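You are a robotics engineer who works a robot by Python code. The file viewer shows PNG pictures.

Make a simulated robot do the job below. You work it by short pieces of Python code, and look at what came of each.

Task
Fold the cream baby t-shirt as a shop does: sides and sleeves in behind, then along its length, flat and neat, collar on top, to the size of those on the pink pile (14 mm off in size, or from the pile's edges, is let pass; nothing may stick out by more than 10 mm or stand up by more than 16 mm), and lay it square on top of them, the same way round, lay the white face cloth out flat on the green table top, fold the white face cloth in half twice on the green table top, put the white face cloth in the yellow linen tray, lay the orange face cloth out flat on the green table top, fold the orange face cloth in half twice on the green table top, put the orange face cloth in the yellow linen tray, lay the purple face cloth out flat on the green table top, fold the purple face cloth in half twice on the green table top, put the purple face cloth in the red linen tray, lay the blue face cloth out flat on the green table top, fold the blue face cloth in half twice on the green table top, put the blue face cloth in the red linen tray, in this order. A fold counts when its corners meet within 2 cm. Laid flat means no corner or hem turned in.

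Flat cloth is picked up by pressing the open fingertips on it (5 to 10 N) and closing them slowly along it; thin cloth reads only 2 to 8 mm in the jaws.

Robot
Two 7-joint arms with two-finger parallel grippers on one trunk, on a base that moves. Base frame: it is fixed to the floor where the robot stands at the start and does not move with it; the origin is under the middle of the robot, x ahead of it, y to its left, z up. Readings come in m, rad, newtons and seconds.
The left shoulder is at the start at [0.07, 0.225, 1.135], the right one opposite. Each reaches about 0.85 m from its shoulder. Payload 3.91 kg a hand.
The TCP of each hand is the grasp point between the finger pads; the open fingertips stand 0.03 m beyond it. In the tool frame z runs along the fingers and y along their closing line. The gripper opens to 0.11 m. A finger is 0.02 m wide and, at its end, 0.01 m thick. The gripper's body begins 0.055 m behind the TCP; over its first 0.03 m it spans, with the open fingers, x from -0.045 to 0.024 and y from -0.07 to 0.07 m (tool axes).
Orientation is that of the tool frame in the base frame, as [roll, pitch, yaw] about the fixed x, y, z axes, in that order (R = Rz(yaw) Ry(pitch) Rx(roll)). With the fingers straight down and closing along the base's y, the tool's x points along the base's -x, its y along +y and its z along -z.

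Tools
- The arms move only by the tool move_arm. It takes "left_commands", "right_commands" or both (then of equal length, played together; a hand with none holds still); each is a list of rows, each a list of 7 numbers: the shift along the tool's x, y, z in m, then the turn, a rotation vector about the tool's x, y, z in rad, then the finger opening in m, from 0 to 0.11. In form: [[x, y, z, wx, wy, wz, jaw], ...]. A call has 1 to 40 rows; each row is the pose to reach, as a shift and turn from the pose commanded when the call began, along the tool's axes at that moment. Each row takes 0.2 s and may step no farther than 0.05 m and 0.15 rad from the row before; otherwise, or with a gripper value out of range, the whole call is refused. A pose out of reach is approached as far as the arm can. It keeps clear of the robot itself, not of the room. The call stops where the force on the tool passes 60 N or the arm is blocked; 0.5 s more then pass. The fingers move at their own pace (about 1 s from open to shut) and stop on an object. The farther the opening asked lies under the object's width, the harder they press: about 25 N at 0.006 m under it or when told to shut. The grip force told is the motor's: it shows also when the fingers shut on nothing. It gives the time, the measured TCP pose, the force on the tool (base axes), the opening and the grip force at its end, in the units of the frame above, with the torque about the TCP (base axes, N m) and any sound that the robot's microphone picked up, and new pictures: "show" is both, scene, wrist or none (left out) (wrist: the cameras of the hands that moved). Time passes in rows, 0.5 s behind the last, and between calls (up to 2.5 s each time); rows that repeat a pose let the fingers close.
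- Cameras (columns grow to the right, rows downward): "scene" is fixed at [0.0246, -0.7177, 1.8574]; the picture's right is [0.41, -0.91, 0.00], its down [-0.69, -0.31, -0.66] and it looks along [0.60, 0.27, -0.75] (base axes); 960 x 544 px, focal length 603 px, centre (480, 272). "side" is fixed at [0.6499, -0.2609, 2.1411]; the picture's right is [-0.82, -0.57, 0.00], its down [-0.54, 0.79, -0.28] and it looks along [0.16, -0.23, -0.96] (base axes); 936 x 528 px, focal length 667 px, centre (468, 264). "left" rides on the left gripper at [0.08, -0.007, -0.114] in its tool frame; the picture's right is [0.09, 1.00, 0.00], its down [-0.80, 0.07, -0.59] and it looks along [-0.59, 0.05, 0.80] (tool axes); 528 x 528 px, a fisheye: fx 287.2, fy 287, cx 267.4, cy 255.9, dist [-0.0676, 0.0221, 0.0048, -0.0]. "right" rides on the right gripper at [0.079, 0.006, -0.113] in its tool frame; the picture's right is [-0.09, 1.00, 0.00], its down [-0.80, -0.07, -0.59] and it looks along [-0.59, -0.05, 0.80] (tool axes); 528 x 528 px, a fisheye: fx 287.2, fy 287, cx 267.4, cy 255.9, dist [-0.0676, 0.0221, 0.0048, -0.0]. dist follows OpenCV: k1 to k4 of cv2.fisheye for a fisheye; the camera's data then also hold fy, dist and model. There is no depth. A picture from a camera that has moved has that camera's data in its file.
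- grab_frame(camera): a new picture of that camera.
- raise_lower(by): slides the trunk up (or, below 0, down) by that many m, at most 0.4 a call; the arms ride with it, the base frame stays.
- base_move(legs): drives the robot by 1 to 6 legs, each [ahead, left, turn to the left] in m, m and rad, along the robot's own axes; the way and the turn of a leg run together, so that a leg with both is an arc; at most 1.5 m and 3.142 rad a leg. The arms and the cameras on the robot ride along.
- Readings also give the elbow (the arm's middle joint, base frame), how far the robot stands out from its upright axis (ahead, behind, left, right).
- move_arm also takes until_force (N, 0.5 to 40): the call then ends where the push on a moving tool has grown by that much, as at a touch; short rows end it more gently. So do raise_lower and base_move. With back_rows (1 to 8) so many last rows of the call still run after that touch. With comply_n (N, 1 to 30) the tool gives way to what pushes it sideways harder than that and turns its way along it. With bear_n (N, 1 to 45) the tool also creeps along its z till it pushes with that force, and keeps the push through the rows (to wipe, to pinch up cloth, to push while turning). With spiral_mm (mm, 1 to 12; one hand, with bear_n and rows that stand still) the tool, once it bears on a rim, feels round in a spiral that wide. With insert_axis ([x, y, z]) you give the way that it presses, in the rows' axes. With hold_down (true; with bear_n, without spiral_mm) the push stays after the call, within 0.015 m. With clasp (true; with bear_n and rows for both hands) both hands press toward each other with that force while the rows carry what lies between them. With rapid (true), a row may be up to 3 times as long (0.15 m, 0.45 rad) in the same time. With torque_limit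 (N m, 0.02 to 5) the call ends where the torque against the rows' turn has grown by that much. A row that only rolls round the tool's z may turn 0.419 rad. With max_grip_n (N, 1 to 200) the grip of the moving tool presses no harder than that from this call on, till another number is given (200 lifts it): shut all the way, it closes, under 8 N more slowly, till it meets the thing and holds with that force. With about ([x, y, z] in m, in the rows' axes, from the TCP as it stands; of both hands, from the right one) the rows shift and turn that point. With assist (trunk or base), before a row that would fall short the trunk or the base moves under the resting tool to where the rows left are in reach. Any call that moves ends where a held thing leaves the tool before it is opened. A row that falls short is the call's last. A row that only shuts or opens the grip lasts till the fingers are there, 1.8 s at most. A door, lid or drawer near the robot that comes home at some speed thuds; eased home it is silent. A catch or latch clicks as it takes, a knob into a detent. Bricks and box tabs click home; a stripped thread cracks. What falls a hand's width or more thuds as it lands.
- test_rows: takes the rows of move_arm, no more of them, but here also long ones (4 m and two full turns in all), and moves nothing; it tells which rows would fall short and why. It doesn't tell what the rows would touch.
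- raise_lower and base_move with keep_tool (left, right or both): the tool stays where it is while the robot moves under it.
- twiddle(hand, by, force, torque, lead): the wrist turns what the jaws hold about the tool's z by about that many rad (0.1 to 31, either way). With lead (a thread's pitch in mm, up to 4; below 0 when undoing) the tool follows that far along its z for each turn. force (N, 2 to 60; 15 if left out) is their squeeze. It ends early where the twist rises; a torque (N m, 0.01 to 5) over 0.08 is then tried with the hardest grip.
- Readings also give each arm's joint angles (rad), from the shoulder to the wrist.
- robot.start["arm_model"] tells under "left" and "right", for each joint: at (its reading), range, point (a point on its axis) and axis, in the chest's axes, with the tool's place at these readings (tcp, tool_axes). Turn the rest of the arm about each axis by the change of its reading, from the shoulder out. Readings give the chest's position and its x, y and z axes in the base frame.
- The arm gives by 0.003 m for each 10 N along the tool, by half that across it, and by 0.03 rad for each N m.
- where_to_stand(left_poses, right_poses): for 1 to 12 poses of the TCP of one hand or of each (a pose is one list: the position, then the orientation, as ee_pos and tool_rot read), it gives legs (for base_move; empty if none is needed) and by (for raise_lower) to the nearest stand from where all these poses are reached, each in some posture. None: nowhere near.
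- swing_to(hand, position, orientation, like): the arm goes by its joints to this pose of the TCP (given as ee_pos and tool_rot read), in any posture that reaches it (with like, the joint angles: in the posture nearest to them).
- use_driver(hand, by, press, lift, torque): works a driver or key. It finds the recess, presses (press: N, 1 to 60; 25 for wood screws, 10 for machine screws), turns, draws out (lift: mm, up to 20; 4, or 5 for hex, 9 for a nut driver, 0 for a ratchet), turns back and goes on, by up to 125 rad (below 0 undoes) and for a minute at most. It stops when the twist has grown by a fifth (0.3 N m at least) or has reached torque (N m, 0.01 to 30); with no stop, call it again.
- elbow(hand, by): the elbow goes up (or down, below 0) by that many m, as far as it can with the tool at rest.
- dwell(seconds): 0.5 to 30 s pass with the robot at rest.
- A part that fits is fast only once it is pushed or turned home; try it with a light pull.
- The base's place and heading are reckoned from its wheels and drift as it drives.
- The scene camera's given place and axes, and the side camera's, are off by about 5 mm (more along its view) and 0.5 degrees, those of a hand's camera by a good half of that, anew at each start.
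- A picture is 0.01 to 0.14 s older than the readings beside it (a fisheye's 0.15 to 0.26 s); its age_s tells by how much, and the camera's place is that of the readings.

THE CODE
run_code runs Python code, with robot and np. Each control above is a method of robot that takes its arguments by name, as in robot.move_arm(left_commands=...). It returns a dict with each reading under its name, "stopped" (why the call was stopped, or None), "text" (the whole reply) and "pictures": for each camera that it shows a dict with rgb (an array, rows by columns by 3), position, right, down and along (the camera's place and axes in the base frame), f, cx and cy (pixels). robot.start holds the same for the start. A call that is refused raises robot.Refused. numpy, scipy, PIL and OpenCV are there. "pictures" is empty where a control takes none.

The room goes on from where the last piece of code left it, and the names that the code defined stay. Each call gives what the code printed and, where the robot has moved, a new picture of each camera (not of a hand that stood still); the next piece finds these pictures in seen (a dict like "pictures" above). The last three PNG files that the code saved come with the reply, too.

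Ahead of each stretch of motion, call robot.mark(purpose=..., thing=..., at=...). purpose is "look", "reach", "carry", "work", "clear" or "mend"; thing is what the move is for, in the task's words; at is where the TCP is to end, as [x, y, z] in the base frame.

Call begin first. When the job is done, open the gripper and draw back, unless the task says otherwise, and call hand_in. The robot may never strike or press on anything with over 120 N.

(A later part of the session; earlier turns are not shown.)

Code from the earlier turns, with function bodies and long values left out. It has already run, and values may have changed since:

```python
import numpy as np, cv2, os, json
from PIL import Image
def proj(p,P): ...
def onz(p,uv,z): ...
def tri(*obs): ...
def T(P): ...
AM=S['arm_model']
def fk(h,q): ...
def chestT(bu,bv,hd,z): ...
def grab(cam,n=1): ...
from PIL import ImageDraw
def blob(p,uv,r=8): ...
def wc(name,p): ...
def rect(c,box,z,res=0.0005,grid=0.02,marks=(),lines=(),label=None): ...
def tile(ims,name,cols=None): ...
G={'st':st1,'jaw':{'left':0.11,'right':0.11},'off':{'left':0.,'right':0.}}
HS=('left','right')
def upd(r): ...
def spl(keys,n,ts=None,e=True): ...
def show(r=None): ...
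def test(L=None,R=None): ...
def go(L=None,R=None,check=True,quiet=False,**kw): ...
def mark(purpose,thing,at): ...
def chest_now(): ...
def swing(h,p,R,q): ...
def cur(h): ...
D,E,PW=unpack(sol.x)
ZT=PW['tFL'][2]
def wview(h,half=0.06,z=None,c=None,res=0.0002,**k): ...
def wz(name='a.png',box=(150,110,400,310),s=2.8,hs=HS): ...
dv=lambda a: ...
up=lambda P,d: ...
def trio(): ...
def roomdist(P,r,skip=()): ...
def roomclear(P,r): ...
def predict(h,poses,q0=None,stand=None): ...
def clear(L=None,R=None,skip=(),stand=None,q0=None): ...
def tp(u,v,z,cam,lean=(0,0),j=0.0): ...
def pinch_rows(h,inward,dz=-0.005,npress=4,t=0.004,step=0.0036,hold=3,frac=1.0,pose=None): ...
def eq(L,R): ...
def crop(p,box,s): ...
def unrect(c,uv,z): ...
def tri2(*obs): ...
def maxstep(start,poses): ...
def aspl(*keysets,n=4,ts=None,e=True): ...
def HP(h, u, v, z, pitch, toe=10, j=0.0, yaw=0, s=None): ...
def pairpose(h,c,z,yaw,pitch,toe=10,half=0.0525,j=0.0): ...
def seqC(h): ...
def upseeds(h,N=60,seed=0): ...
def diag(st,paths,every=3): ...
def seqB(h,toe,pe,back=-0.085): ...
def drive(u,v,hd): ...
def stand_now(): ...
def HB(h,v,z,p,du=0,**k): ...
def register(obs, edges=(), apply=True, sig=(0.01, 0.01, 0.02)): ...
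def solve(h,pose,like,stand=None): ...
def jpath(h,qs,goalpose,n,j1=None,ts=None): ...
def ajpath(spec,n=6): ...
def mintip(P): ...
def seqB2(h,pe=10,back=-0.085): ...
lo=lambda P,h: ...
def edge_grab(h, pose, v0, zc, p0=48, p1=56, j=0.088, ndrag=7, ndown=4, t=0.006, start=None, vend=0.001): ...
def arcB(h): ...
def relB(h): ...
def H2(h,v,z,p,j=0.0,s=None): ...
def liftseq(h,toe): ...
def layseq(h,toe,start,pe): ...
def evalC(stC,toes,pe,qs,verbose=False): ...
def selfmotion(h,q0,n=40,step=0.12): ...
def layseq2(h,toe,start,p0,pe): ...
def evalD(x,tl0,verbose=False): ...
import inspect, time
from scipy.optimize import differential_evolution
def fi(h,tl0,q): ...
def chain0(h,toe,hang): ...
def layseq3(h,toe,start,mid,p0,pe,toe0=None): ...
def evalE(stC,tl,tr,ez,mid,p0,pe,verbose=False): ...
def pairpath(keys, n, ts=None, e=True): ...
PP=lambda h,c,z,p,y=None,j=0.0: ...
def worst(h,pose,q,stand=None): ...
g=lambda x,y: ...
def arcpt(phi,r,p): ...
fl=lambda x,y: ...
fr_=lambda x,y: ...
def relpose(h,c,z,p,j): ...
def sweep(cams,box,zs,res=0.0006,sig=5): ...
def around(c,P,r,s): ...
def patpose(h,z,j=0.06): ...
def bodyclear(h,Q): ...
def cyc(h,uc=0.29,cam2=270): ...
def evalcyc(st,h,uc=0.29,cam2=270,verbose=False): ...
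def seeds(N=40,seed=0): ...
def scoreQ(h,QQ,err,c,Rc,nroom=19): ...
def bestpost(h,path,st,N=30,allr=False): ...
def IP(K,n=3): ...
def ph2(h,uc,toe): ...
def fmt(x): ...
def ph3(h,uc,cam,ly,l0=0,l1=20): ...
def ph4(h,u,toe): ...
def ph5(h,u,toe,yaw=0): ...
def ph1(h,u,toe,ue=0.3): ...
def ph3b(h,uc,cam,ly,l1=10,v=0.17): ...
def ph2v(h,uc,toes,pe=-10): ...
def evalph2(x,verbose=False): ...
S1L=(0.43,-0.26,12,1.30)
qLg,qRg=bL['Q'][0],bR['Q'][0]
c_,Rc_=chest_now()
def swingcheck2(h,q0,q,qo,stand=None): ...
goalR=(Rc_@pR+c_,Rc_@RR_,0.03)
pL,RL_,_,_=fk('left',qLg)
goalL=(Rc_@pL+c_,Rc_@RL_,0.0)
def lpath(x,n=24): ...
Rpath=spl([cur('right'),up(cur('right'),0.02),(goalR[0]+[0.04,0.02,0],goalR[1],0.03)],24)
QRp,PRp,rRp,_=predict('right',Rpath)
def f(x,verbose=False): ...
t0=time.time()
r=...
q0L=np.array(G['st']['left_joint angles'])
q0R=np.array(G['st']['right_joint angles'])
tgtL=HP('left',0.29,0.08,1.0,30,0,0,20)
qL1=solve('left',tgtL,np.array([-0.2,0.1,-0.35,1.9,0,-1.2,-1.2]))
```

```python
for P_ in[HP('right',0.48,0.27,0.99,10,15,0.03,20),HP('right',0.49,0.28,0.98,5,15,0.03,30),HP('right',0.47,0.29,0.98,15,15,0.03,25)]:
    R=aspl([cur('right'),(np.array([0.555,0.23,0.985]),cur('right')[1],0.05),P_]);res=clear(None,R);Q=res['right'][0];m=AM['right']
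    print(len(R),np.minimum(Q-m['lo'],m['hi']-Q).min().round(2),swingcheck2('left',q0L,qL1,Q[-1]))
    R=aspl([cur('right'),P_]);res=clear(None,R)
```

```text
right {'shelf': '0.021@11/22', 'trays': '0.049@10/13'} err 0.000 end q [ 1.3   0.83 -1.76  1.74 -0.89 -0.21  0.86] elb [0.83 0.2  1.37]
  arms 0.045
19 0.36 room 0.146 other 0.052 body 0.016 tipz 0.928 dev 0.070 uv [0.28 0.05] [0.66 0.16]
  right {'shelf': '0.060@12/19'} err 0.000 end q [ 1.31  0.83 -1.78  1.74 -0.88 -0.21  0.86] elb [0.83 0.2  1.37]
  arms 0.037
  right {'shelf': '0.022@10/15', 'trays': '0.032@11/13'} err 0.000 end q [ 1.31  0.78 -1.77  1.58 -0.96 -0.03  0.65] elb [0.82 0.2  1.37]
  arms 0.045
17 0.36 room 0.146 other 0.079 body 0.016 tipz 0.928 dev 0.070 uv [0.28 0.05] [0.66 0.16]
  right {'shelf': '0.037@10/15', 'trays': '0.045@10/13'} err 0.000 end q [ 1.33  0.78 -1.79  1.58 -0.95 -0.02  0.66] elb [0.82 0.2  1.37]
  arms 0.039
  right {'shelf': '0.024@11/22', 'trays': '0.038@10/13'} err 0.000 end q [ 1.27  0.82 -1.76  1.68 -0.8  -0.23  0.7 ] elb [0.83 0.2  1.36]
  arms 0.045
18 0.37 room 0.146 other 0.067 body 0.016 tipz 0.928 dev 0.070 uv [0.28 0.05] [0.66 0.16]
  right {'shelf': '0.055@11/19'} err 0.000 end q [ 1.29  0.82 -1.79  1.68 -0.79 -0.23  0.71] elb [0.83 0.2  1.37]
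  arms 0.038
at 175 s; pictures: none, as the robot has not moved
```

```python
P_=HP('right',0.48,0.265,0.99,10,15,0.035,20);R=aspl([cur('right'),P_])
mark('clear','cream baby t-shirt',P_[0])
go(None,R)
print(swingcheck2('left',np.array(G['st']['left_joint angles']),qL1,G['st']['right_joint angles']))
mark('reach','white face cloth',tgtL[0])
swing('left',tgtL[0],tgtL[1],qL1)
```

```text
> right joints allow a turn about the tool's z of: [2.269, -4.189]
  > stops so far: 1
L tcp [0.5758 0.0592 0.9542] cam 273 lean [  1.  -14.2] jaw 0.0599 gf 0.1 F [-0.7 -0.8 -1.7] q [ 0.79 -0.13 -1.68  1.48 -1.36 -1.01  2.71] elb [ 0.29 -0.05  1.22]
R tcp [0.4891 0.2638 1.0188] cam 23 lean [17.5 -4.1] jaw 0.0346 gf 0.1 F [ 2.7  0.8 -2.1] q [ 1.33  0.84 -1.79  1.78 -0.88 -0.23  0.89] elb [0.83 0.2  1.37]
room 0.146 other 0.045 body 0.016 tipz 0.928 dev 0.070 uv [0.28 0.05] [0.66 0.16]
  > stops so far: 1
L tcp [0.2945 0.0663 1.0259] cam 200 lean [  9.8 -28. ] jaw 0.0599 gf 0.0 F [-3.1 -2.2 -3.5] q [-0.15  0.6  -0.78  2.2   0.38 -1.28 -1.07] elb [ 0.19 -0.35  1.17]
R tcp [0.4885 0.2633 1.0187] cam 23 lean [17.4 -4.2] jaw 0.0346 gf 0.0 F [ 1.3  2.8 -1.3] q [ 1.33  0.84 -1.79  1.77 -0.88 -0.22  0.88] elb [0.83 0.2  1.37]
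at 183 s; pictures: scene, right, left, side
```

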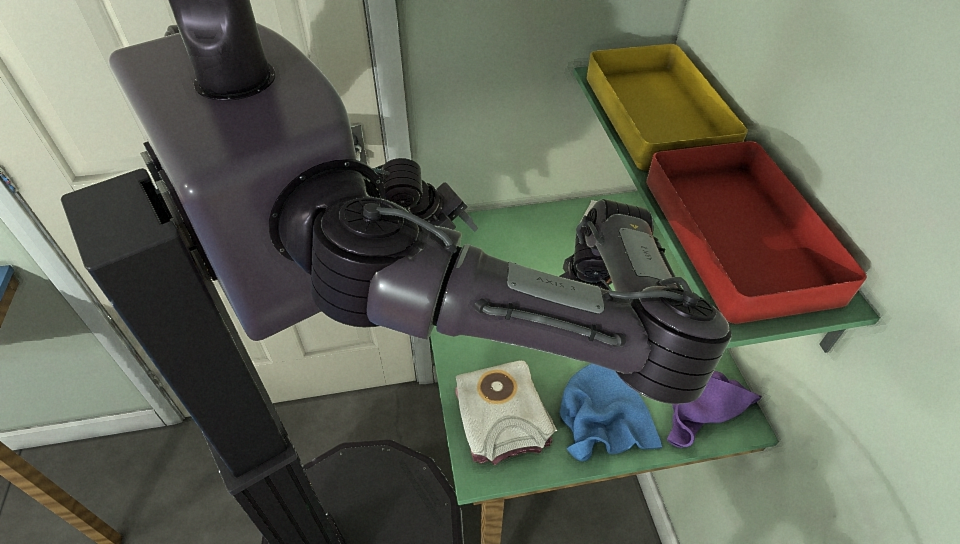

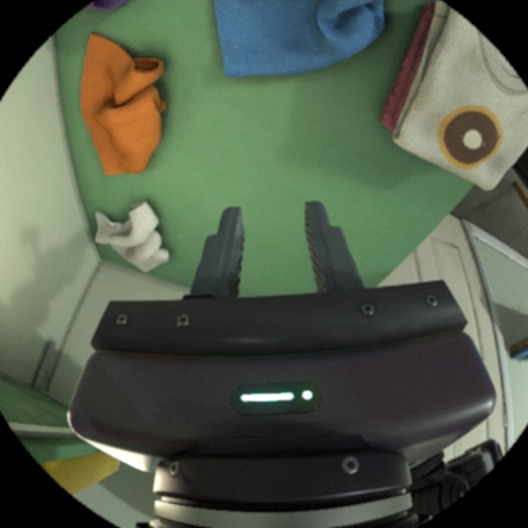

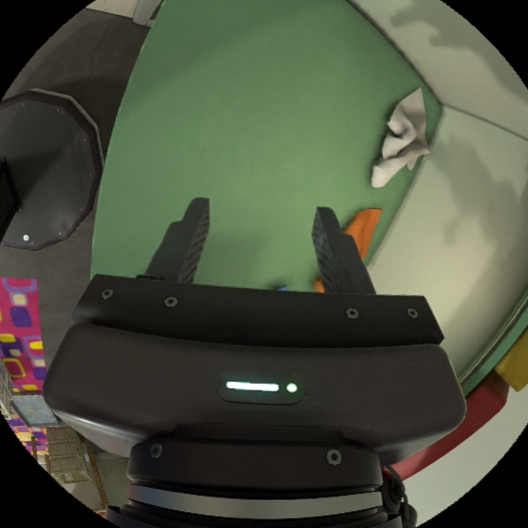

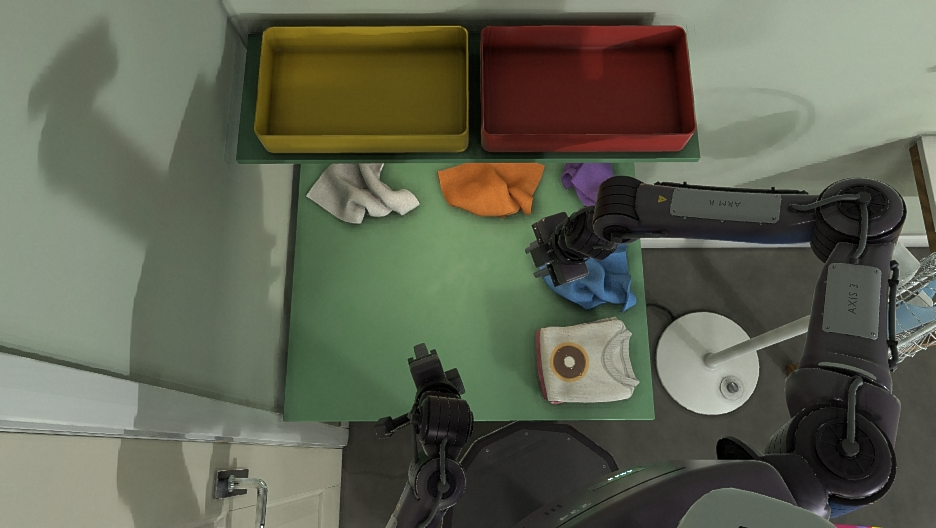

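```python
cs=wc('scene',grab('scene',3));sdp=wc('side',grab('side',3))
b1=blob(cs,proj(cs,(0.5525,0.1038,0.87)),7);b2=blob(sdp,proj(sdp,(0.5525,0.1038,0.87)),7);PW['cdot']=tri((cs,b1),(sdp,b2))[0];print(PW['cdot'])
pr=grab('right',2);cr=wc('right',pr);br=blob(pr,proj(cr,PW['cdot']),14);print(onz(cr,br,PW['cdot'][2]))
KEEP={'right_wait':cr}
for toe in(0,4,8):
    g_=HP('left',0.19,0.33,0.90,40,toe);c1,R1=chestT(*S1L);c_,Rc_=chest_now();g=(Rc_@R1.T@(g_[0]-c1)+c_,Rc_@R1.T@g_[1],0.0)
    L=aspl([cur('left'),g]);res=clear(L);q=res['left'][0][-1]
    Q,P,r,e=predict('left',IP([g_,HP('left',0.175,0.42,0.87,45,toe),HP('left',0.175,0.45,0.805,45,toe),HP('left',0.31,0.16,0.805,25,toe),HP('left',0.18,0.24,0.82,0,0)]),q,S1L)
    print(toe,np.round(roomclear(P,r),3),np.round(bodyclear('left',Q),3),np.round(Q[-1],2))
```

```text
[0.5524 0.1032 0.8699]
[0.5521 0.104  0.8699]
  left {} err 0.000 end q [ 0.21  0.06 -0.25  1.6  -0.15 -1.09 -1.35] elb [ 0.27 -0.2   1.14]
  arms 0.189
0 [0.061 0.059 0.059 0.059 0.062 0.069 0.082 0.073 0.07  0.047 0.078 0.093 0.087] [0.04  0.04  0.039 0.038 0.036 0.034 0.032 0.035 0.04  0.029 0.035 0.025 0.025] [ 0.34 -0.06 -0.17  1.31 -0.01 -1.67 -1.59]
  left {} err 0.000 end q [ 0.19 -0.02 -0.12  1.59 -0.28 -1.08 -1.4 ] elb [ 0.29 -0.19  1.14]
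  arms 0.190
4 [0.084 0.078 0.073 0.07  0.071 0.075 0.077 0.086 0.092 0.078 0.094 0.098 0.087] [0.03  0.032 0.033 0.033 0.033 0.032 0.031 0.026 0.032 0.02  0.029 0.021 0.025] [ 0.34 -0.06 -0.16  1.31 -0.05 -1.67 -1.56]
  left {} err 0.000 end q [ 0.2  -0.11  0.02  1.57 -0.41 -1.09 -1.44] elb [ 0.31 -0.18  1.14]
  arms 0.191
8 [0.082 0.077 0.072 0.067 0.067 0.067 0.067 0.1   0.112 0.11  0.109 0.104 0.087] [0.012 0.018 0.024 0.029 0.029 0.03  0.031 0.015 0.015 0.012 0.021 0.016 0.025] [ 0.34 -0.06 -0.15  1.31 -0.08 -1.67 -1.54]
at 183 s; pictures: none, as the robot has not moved
```

```python
g_=HP('left',0.19,0.33,0.90,40,2);g=(Rc_@R1.T@(g_[0]-c1)+c_,Rc_@R1.T@g_[1],0.0)
mark('reach','white face cloth',g_[0])
go(aspl([cur('left'),g]),quiet=True)
drive(*S1L[:3])
r=robot.raise_lower(by=float(S1L[3]-stand_now()[3]));upd(r);show(r);print(stand_now())
def regpics():
    ps={h:grab(h,3) for h in HS};ims=[]
    for h in HS:
        c=wc(h,ps[h]);im=Image.fromarray(c['rgb']).resize((950,950),Image.BICUBIC);d=ImageDraw.Draw(im);s=950/528
        pts=[(u,0,ZT) for u in np.arange(0,0.73,0.04)]+[(0.016,0.467,ZT+.002),(0.296,0.522,ZT+.002),(0.491,0.346,ZT+.002),PW['cdot']]+[(0,v,ZT) for v in np.arange(0,0.6,0.05)]
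        for P in pts:
            x,y=(proj(c,P)+.5)*s;d.ellipse([x-2,y-2,x+2,y+2],fill='red')
        ims.append(im)
    tile(ims,'a.png');return ps
ps=regpics()
```

```text
> stops so far: 1
L tcp [0.1866 0.3115 1.0518] cam 179 lean [ -1.8 -39.8] jaw 0.0000 gf 19.7 F [-2.  -1.4 -2.9] q [ 0.19  0.03 -0.19  1.62 -0.22 -1.09 -1.36] elb [ 0.17 -0.17  1.14]
R tcp [0.4727 0.2373 1.0183] cam 10 lean [16.2 -7.6] jaw 0.0346 gf 0.0 F [ 1.7  3.4 -1.8] q [ 1.32  0.85 -1.79  1.78 -0.88 -0.22  0.88] elb [0.8  0.1  1.37]
stand [ 0.4286 -0.2611 12.1703  1.4291]
  > stops so far: 1
L tcp [0.1879 0.3106 0.924 ] cam 179 lean [ -1.7 -39.9] jaw 0.0000 gf 19.5 F [-1.5  0.2 -3.9] q [ 0.19  0.03 -0.19  1.62 -0.22 -1.09 -1.35] elb [ 0.17 -0.17  1.01]
R tcp [0.4743 0.237  0.89  ] cam 10 lean [16.2 -7.6] jaw 0.0346 gf 0.0 F [ 1.   2.2 -0.8] q [ 1.33  0.85 -1.79  1.78 -0.88 -0.22  0.88] elb [0.8  0.1  1.25]
[ 0.4288 -0.261  12.1703  1.3004]
at 190 s; pictures: scene, right, left, side, a.png
```

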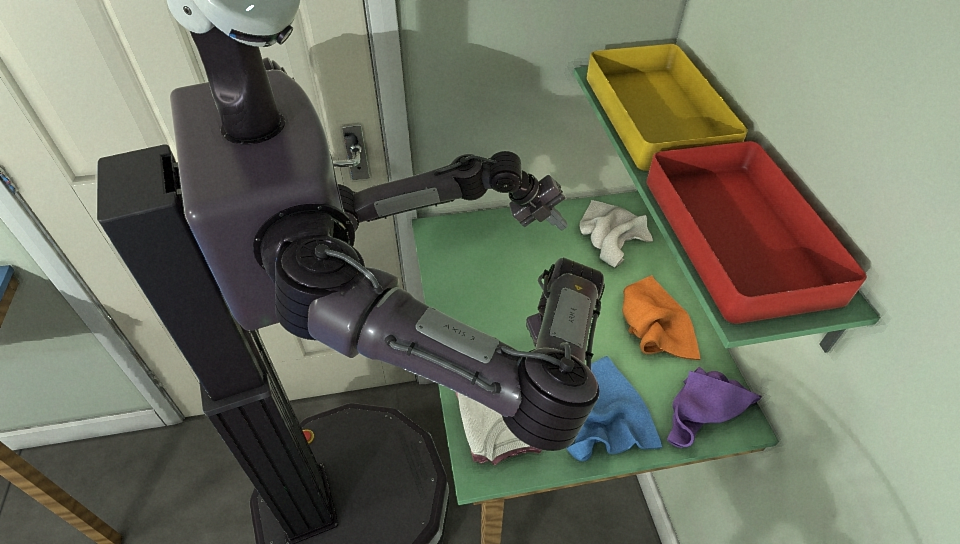

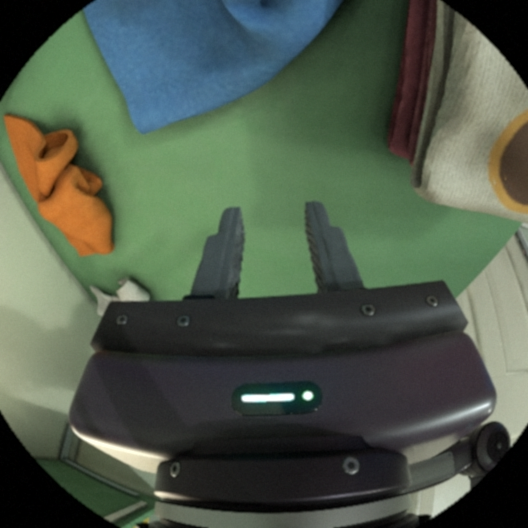

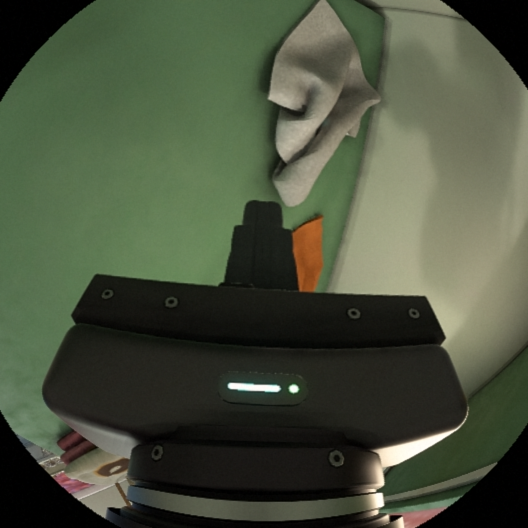

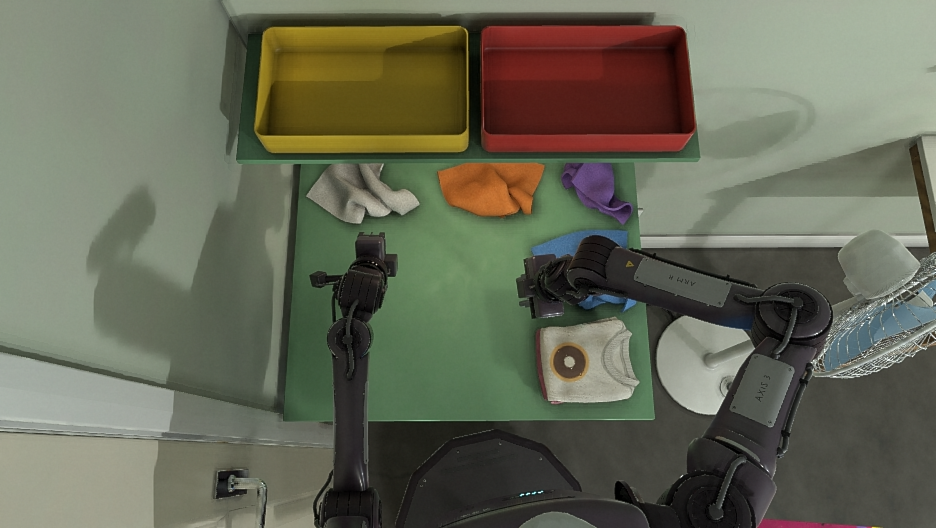

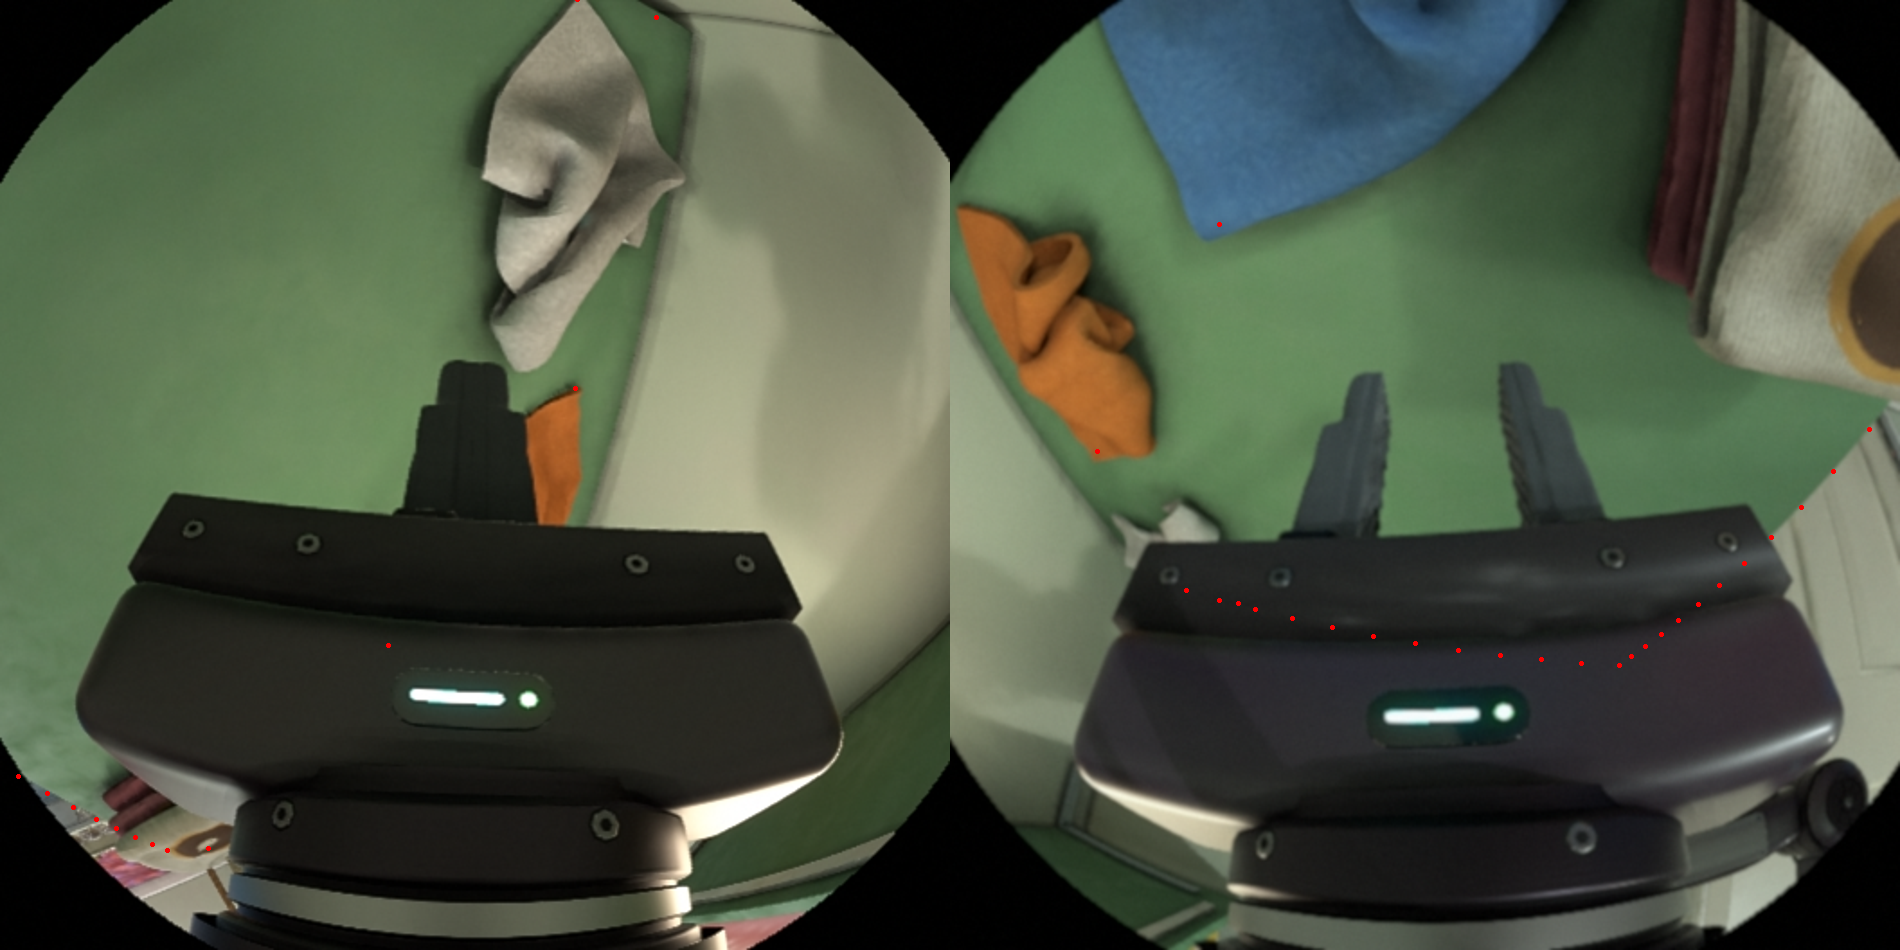

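```python
Hl=lambda u,v,z,p:HP('left',u,v,z,p,2)
L1=aspl([cur('left'),Hl(0.178,0.43,0.875,43),Hl(0.176,0.462,0.84,43),Hl(0.176,0.459,ZT+0.012,43)],n=7)
L2=aspl([L1[-1],Hl(0.235,0.31,ZT+0.0115,35),Hl(0.305,0.165,ZT+0.011,28)],n=13)
L3=aspl([L2[-1],Hl(0.303,0.162,ZT+0.05,27),Hl(0.24,0.17,0.89,18)],n=5)
res=clear(L1+L2+L3);print(np.round(bodyclear('left',res['left'][0]).min(),3),test(L1+L2+L3))
mark('reach','white face cloth',L1[-1][0]);go(L1)
wz(hs=['left'])
```

```text
left {'handle': '0.045@21/5'} err 0.000 end q [-0.06  0.04 -0.36  1.97  0.12 -1.59 -1.55] elb [ 0.19 -0.24  1.  ]
  arms 0.117
0.024 every row is in reach
  > left joints allow a turn about the tool's z of: [3.84, -1.047]
  > stops so far: 1
L tcp [0.1758 0.4431 0.8408] cam 179 lean [ -2.1 -43.9] jaw 0.0000 gf 19.5 F [-1.6  1.4  9.2] q [ 0.7  -0.04 -0.25  0.64 -0.14 -0.55 -1.4 ] elb [ 0.17 -0.04  1.08]
R tcp [0.4751 0.2361 0.89  ] cam 10 lean [16.4 -7.7] jaw 0.0346 gf 0.1 F [-0.3  4.8 -1. ] q [ 1.33  0.85 -1.79  1.77 -0.88 -0.22  0.88] elb [0.8  0.1  1.25]
at 192 s; pictures: scene, left, side, a.png
```

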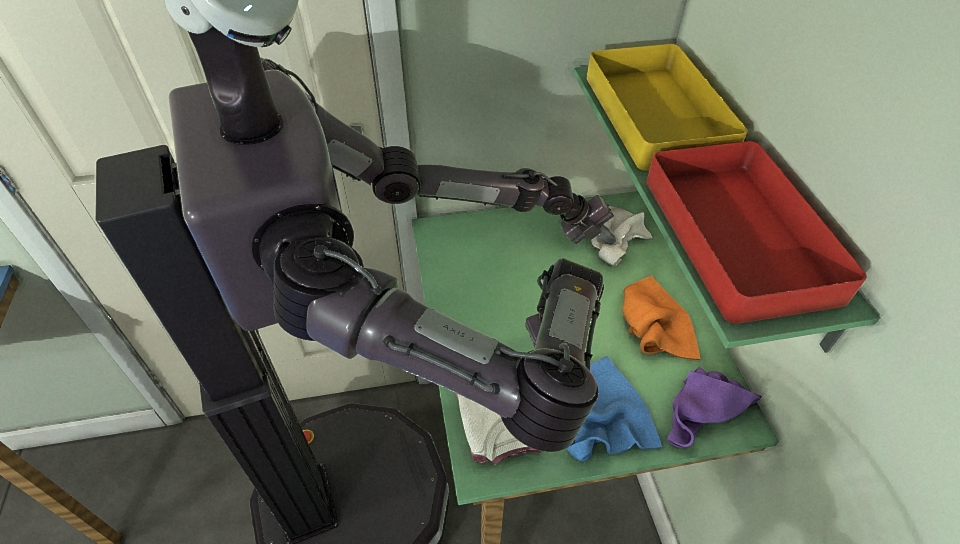

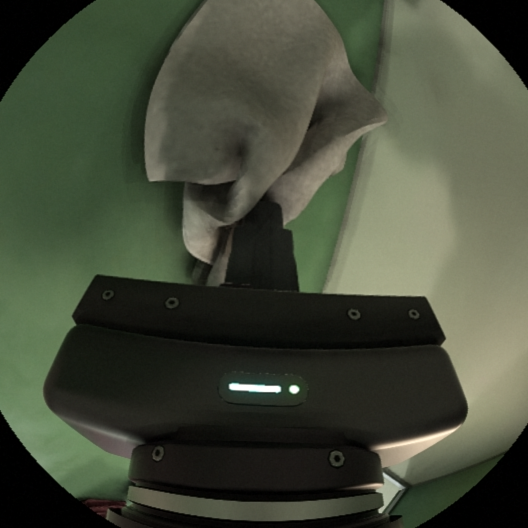

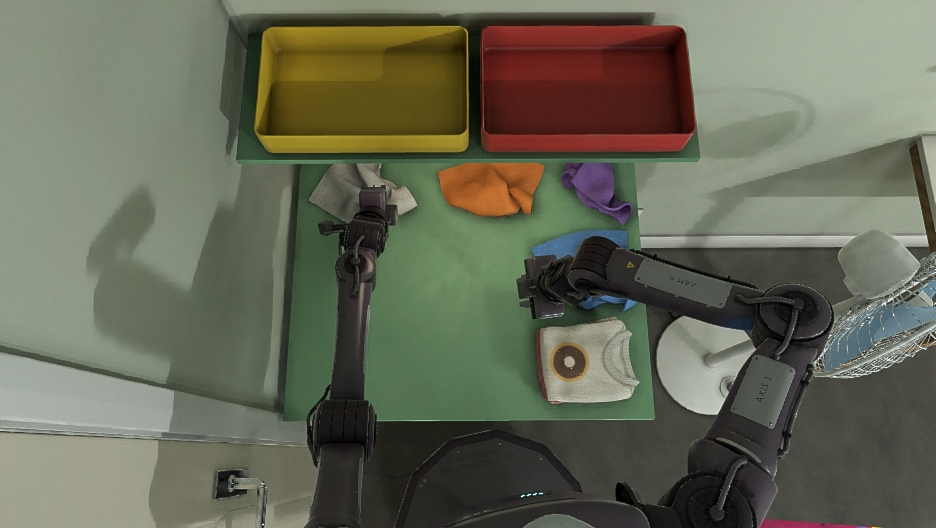

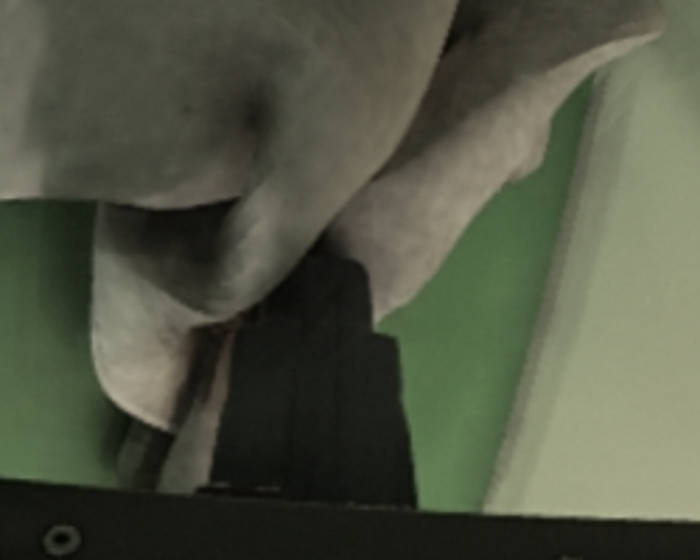

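```python
_cur0=cur;G['cmd']={}
def cur(h):
    return G['cmd'][h] if h in G['cmd'] else _cur0(h)
_go0=go
def go(L=None,R=None,keep=False,**kw):
    r=_go0(L,R,**kw)
    for h,x in(('left',L),('right',R)):
        if x is not None:
            G['cmd'].pop(h,None)
            if keep and not r.get('stopped'):G['cmd'][h]=(x[-1][0],x[-1][1],G['jaw'][h])
    return r
G['cmd']['left']=L1[-1]
zz=0.8155
L2=aspl([L1[-1],Hl(0.18,0.448,zz,43),Hl(0.235,0.31,zz,35),Hl(0.305,0.165,zz-0.001,28)],n=14)
L3=aspl([L2[-1],Hl(0.302,0.160,ZT+0.06,27),Hl(0.22,0.15,0.89,18)],n=5)
mark('work','white face cloth',L2[-1][0]);go(L2+L3)
WB=(0.06,-0.01,0.50,0.36)
def views(box=WB,z=ZT+0.005,res=0.0005,cams=('side','scene'),name='a.png',cols=None,**k):
    global V
    V={c:wc(c,grab(c,3 if c in('side','scene') else 2)) for c in('side','scene','left','right')}
    tile([rect(V[c],box,z,res,label=c,**k) for c in cams],name,cols)
views(cams=('side','scene','left','right'),cols=2)
```

```text
> left joints allow a turn about the tool's z of: [2.094, -5.411]
  > stops so far: 1
L tcp [0.2192 0.1407 0.918 ] cam 179 lean [ -2.2 -18. ] jaw 0.0000 gf 19.6 F [-1.5 -0.8 -4.8] q [-0.15  0.02 -0.26  2.06  0.06 -1.59 -1.59] elb [ 0.2  -0.27  1.  ]
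R tcp [0.4741 0.237  0.8894] cam 10 lean [16.2 -7.6] jaw 0.0346 gf 0.0 F [ 0.2  1.8 -0.7] q [ 1.33  0.84 -1.79  1.77 -0.88 -0.22  0.88] elb [0.8  0.1  1.24]
at 196 s; pictures: scene, left, side, a.png
```

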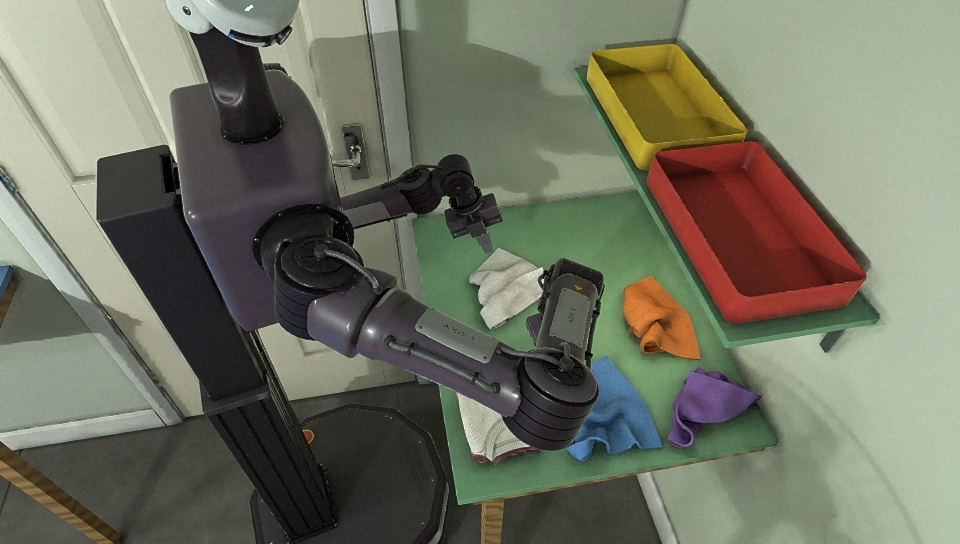

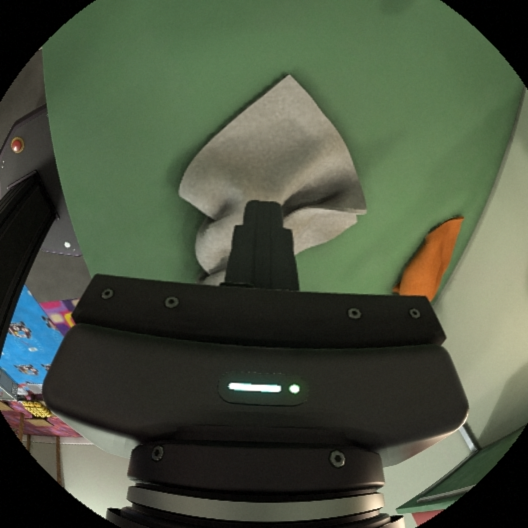

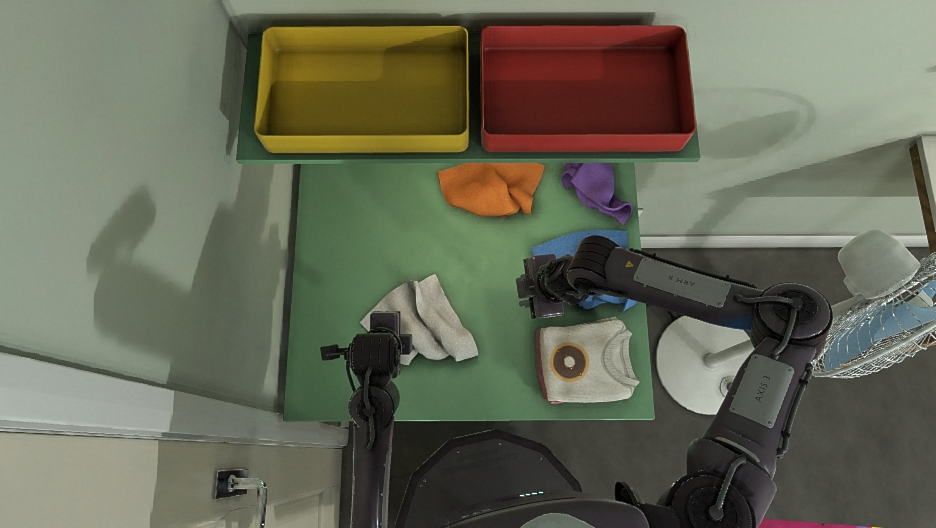

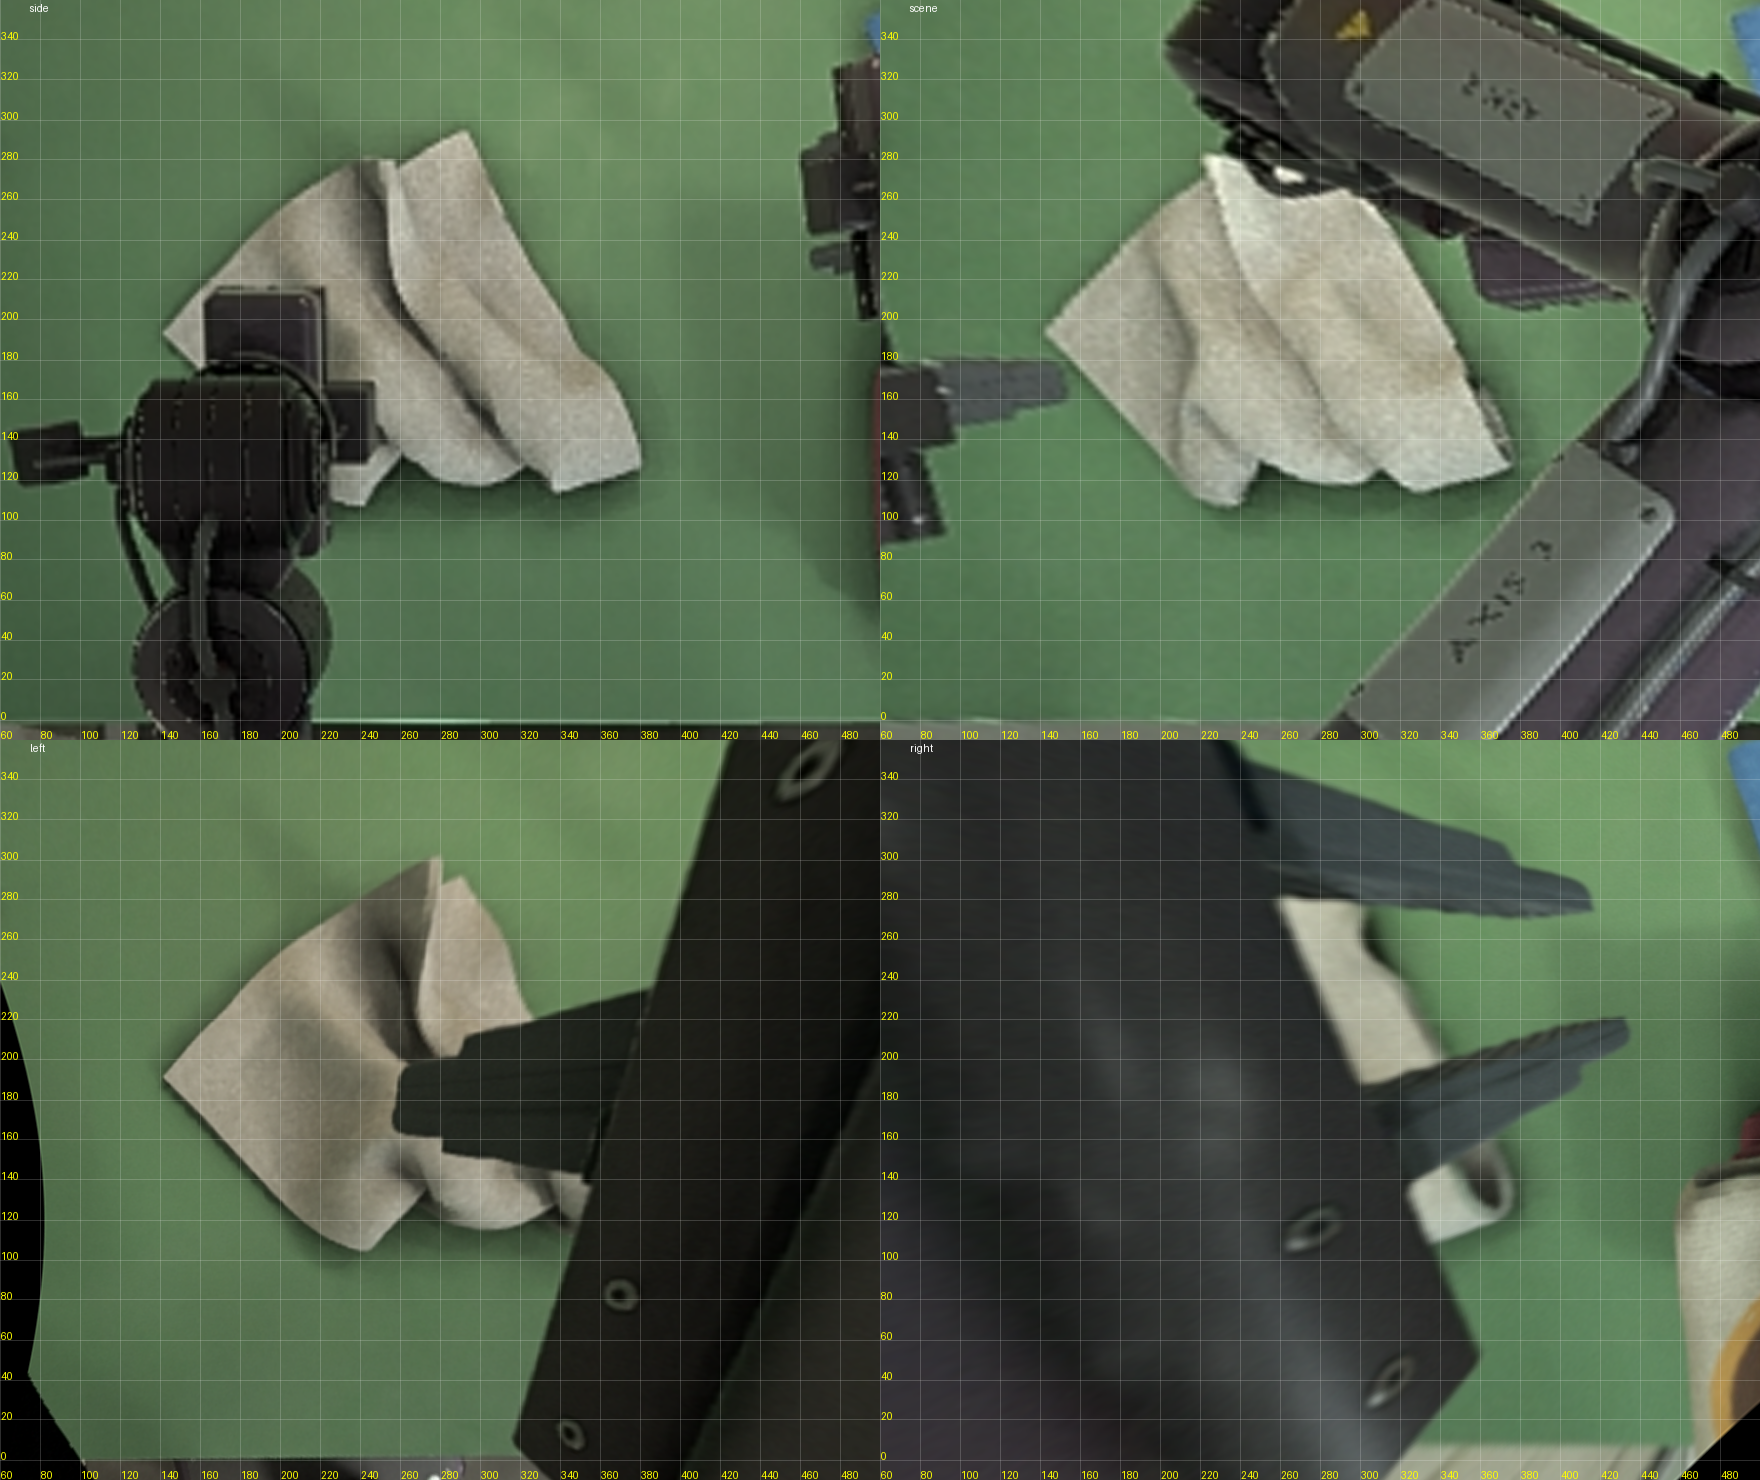

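```python
def cpinch(corner,edir,nsign,toe=0,w=0.032,s=0.017,o=0.006,dz=0.005,t=0.003):
    # edir: bearing along the edge to be held; nsign=+1 if the cloth lies to the left of that bearing
    e=dv(edir);n=dv(edir+90*nsign);c=np.array(corner)+e*s+n*(o+w/2)
    P=tp(c[0],c[1],ZT+t+dz+0.01*abs(np.sin(np.radians(toe))),edir+180,-e*toe,w)
    return P,n
PA,nA=cpinch((0.1415,0.1925),44,-1,toe=0)
PD,nD=cpinch((0.292,0.293),208,1,toe=14,s=0.016)
L,R=aspl([cur('left'),up(PA,0.045),PA],[cur('right'),up(PD,0.075),PD],n=8)
res=clear(L,R);print(len(L),test(L,R),[np.round(bodyclear(h,res[h][0]).min(),3) for h in HS])
TOE={'left':-2,'right':24};UC=0.31
def hold2(h,v,z,p,half,uc=None,j=0.0,s=None,toe=None):return HP(h,(UC if uc is None else uc)+(-1 if h=='left' else 1)*half,v,z,p,TOE[h] if toe is None else toe,j,0,s)
S2=tuple(stand_now()[:3])+(1.38,)
for h,P in(('left',PA),('right',PD)):
    path=spl([up(P,0.08),hold2(h,0.25,1.06,28,0.093)],10)+spl([hold2(h,0.25,1.06,28,0.093),hold2(h,0.04,0.81,20,0.098)],10)
    Q,PP_,r,e=predict(h,path,res[h][0][-1],S2);m=AM[h];print(h,'mar',np.minimum(Q-m['lo'],m['hi']-Q).min().round(2),'room',roomclear(PP_,r).min().round(3),'body',bodyclear(h,Q).min().round(3),e,np.round(Q[[0,9,19]],2))
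def footl(P):
    p,R,j=P;o=[]
    for s in(-1,1):o.append([p+R@np.array([x,s*y,0.03]) for x,y in[(-.01,j/2),(.01,j/2),(.01,j/2+.0085),(-.01,j/2+.0085),(-.01,j/2)]])
    return o
tile([rect(V[c],(0.12,0.14,0.34,0.32),ZT+0.003,0.00025,lines=footl(PA)+footl(PD)) for c in('side','left')],'a.png')
```

```text
left {} err 0.000 end q [ 0.18 -0.01 -0.24  1.49  0.33 -1.68 -1.11] elb [ 0.18 -0.17  1.01]
  right {'shelf': '0.043@7/14', 'trays': '0.057@7/13'} err 0.000 end q [ 1.29 -0.01 -1.9   0.75 -1.02  0.25  0.56] elb [0.55 0.13 1.21]
  arms 0.068
12 every row is in reach [np.float64(0.027), np.float64(0.028)]
left mar 0.32 room 0.066 body 0.033 7.826796193784424e-10 [[ 0.18  0.   -0.26  1.51  0.32 -1.68 -1.12]
 [ 0.2   0.05 -0.36  1.93  0.06 -1.62 -1.47]
 [-0.47  0.31 -0.41  1.9   0.13 -1.02 -1.39]]
right mar 0.4 room 0.047 body 0.033 1.0074403894584476e-08 [[ 1.3   0.06 -1.86  0.86 -1.01  0.19  0.59]
 [ 1.41  0.9  -1.68  2.07 -0.82 -0.51  1.05]
 [ 0.86  0.69 -2.16  1.88  0.16 -0.77  0.53]]
at 196 s; pictures: scene, side, a.png
```

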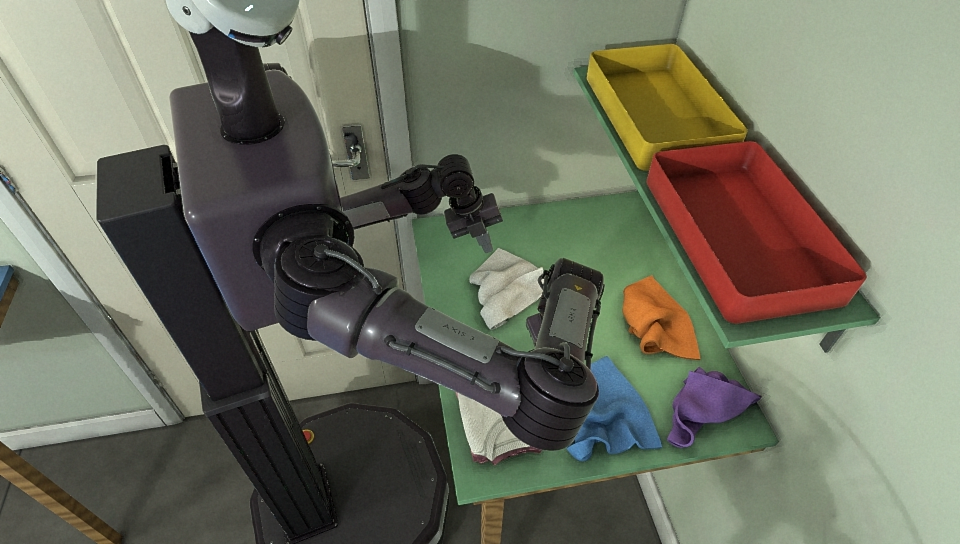

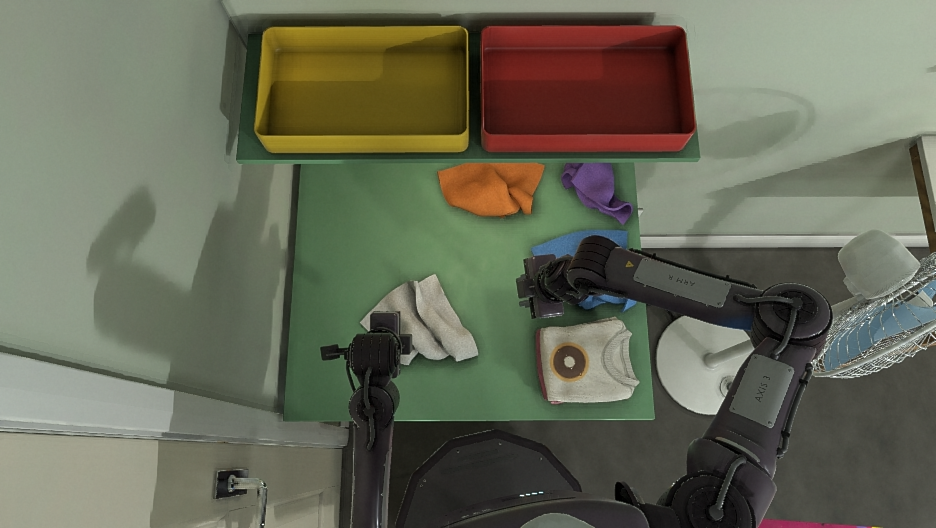

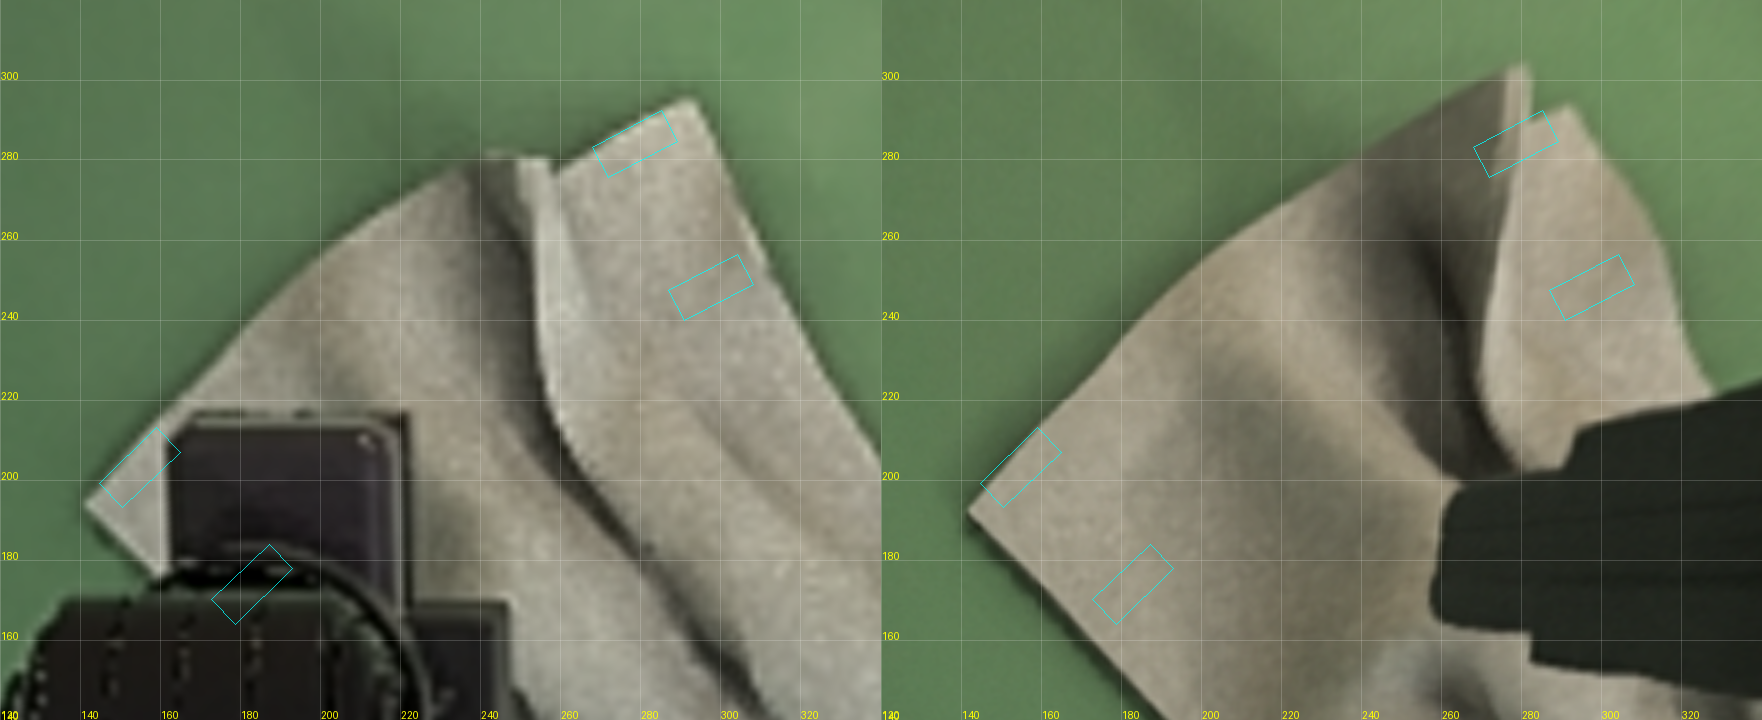

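```python
mark('reach','white face cloth',PA[0]);go(L,R)
tile([wview(h,0.05,res=0.000125) for h in HS],'a.png')
```

```text
> left joints allow a turn about the tool's z of: [3.316, -0.698]
  > right joints allow a turn about the tool's z of: [3.665, -4.189]
  > stops so far: 1
L tcp [0.1681 0.1889 0.837 ] cam 224 lean [ 0.1 -0.1] jaw 0.0319 gf 0.1 F [-1.9 -0.8 -1.7] q [ 0.18  0.   -0.25  1.51  0.35 -1.68 -1.13] elb [ 0.19 -0.17  1.01]
R tcp [0.2937 0.2702 0.8389] cam 28 lean [12.2  6.6] jaw 0.0346 gf 0.0 F [1.4 1.6 0.8] q [ 1.28  0.01 -1.84  0.78 -1.05  0.2   0.55] elb [0.56 0.13 1.21]
at 200 s; pictures: scene, right, left, side, a.png
```

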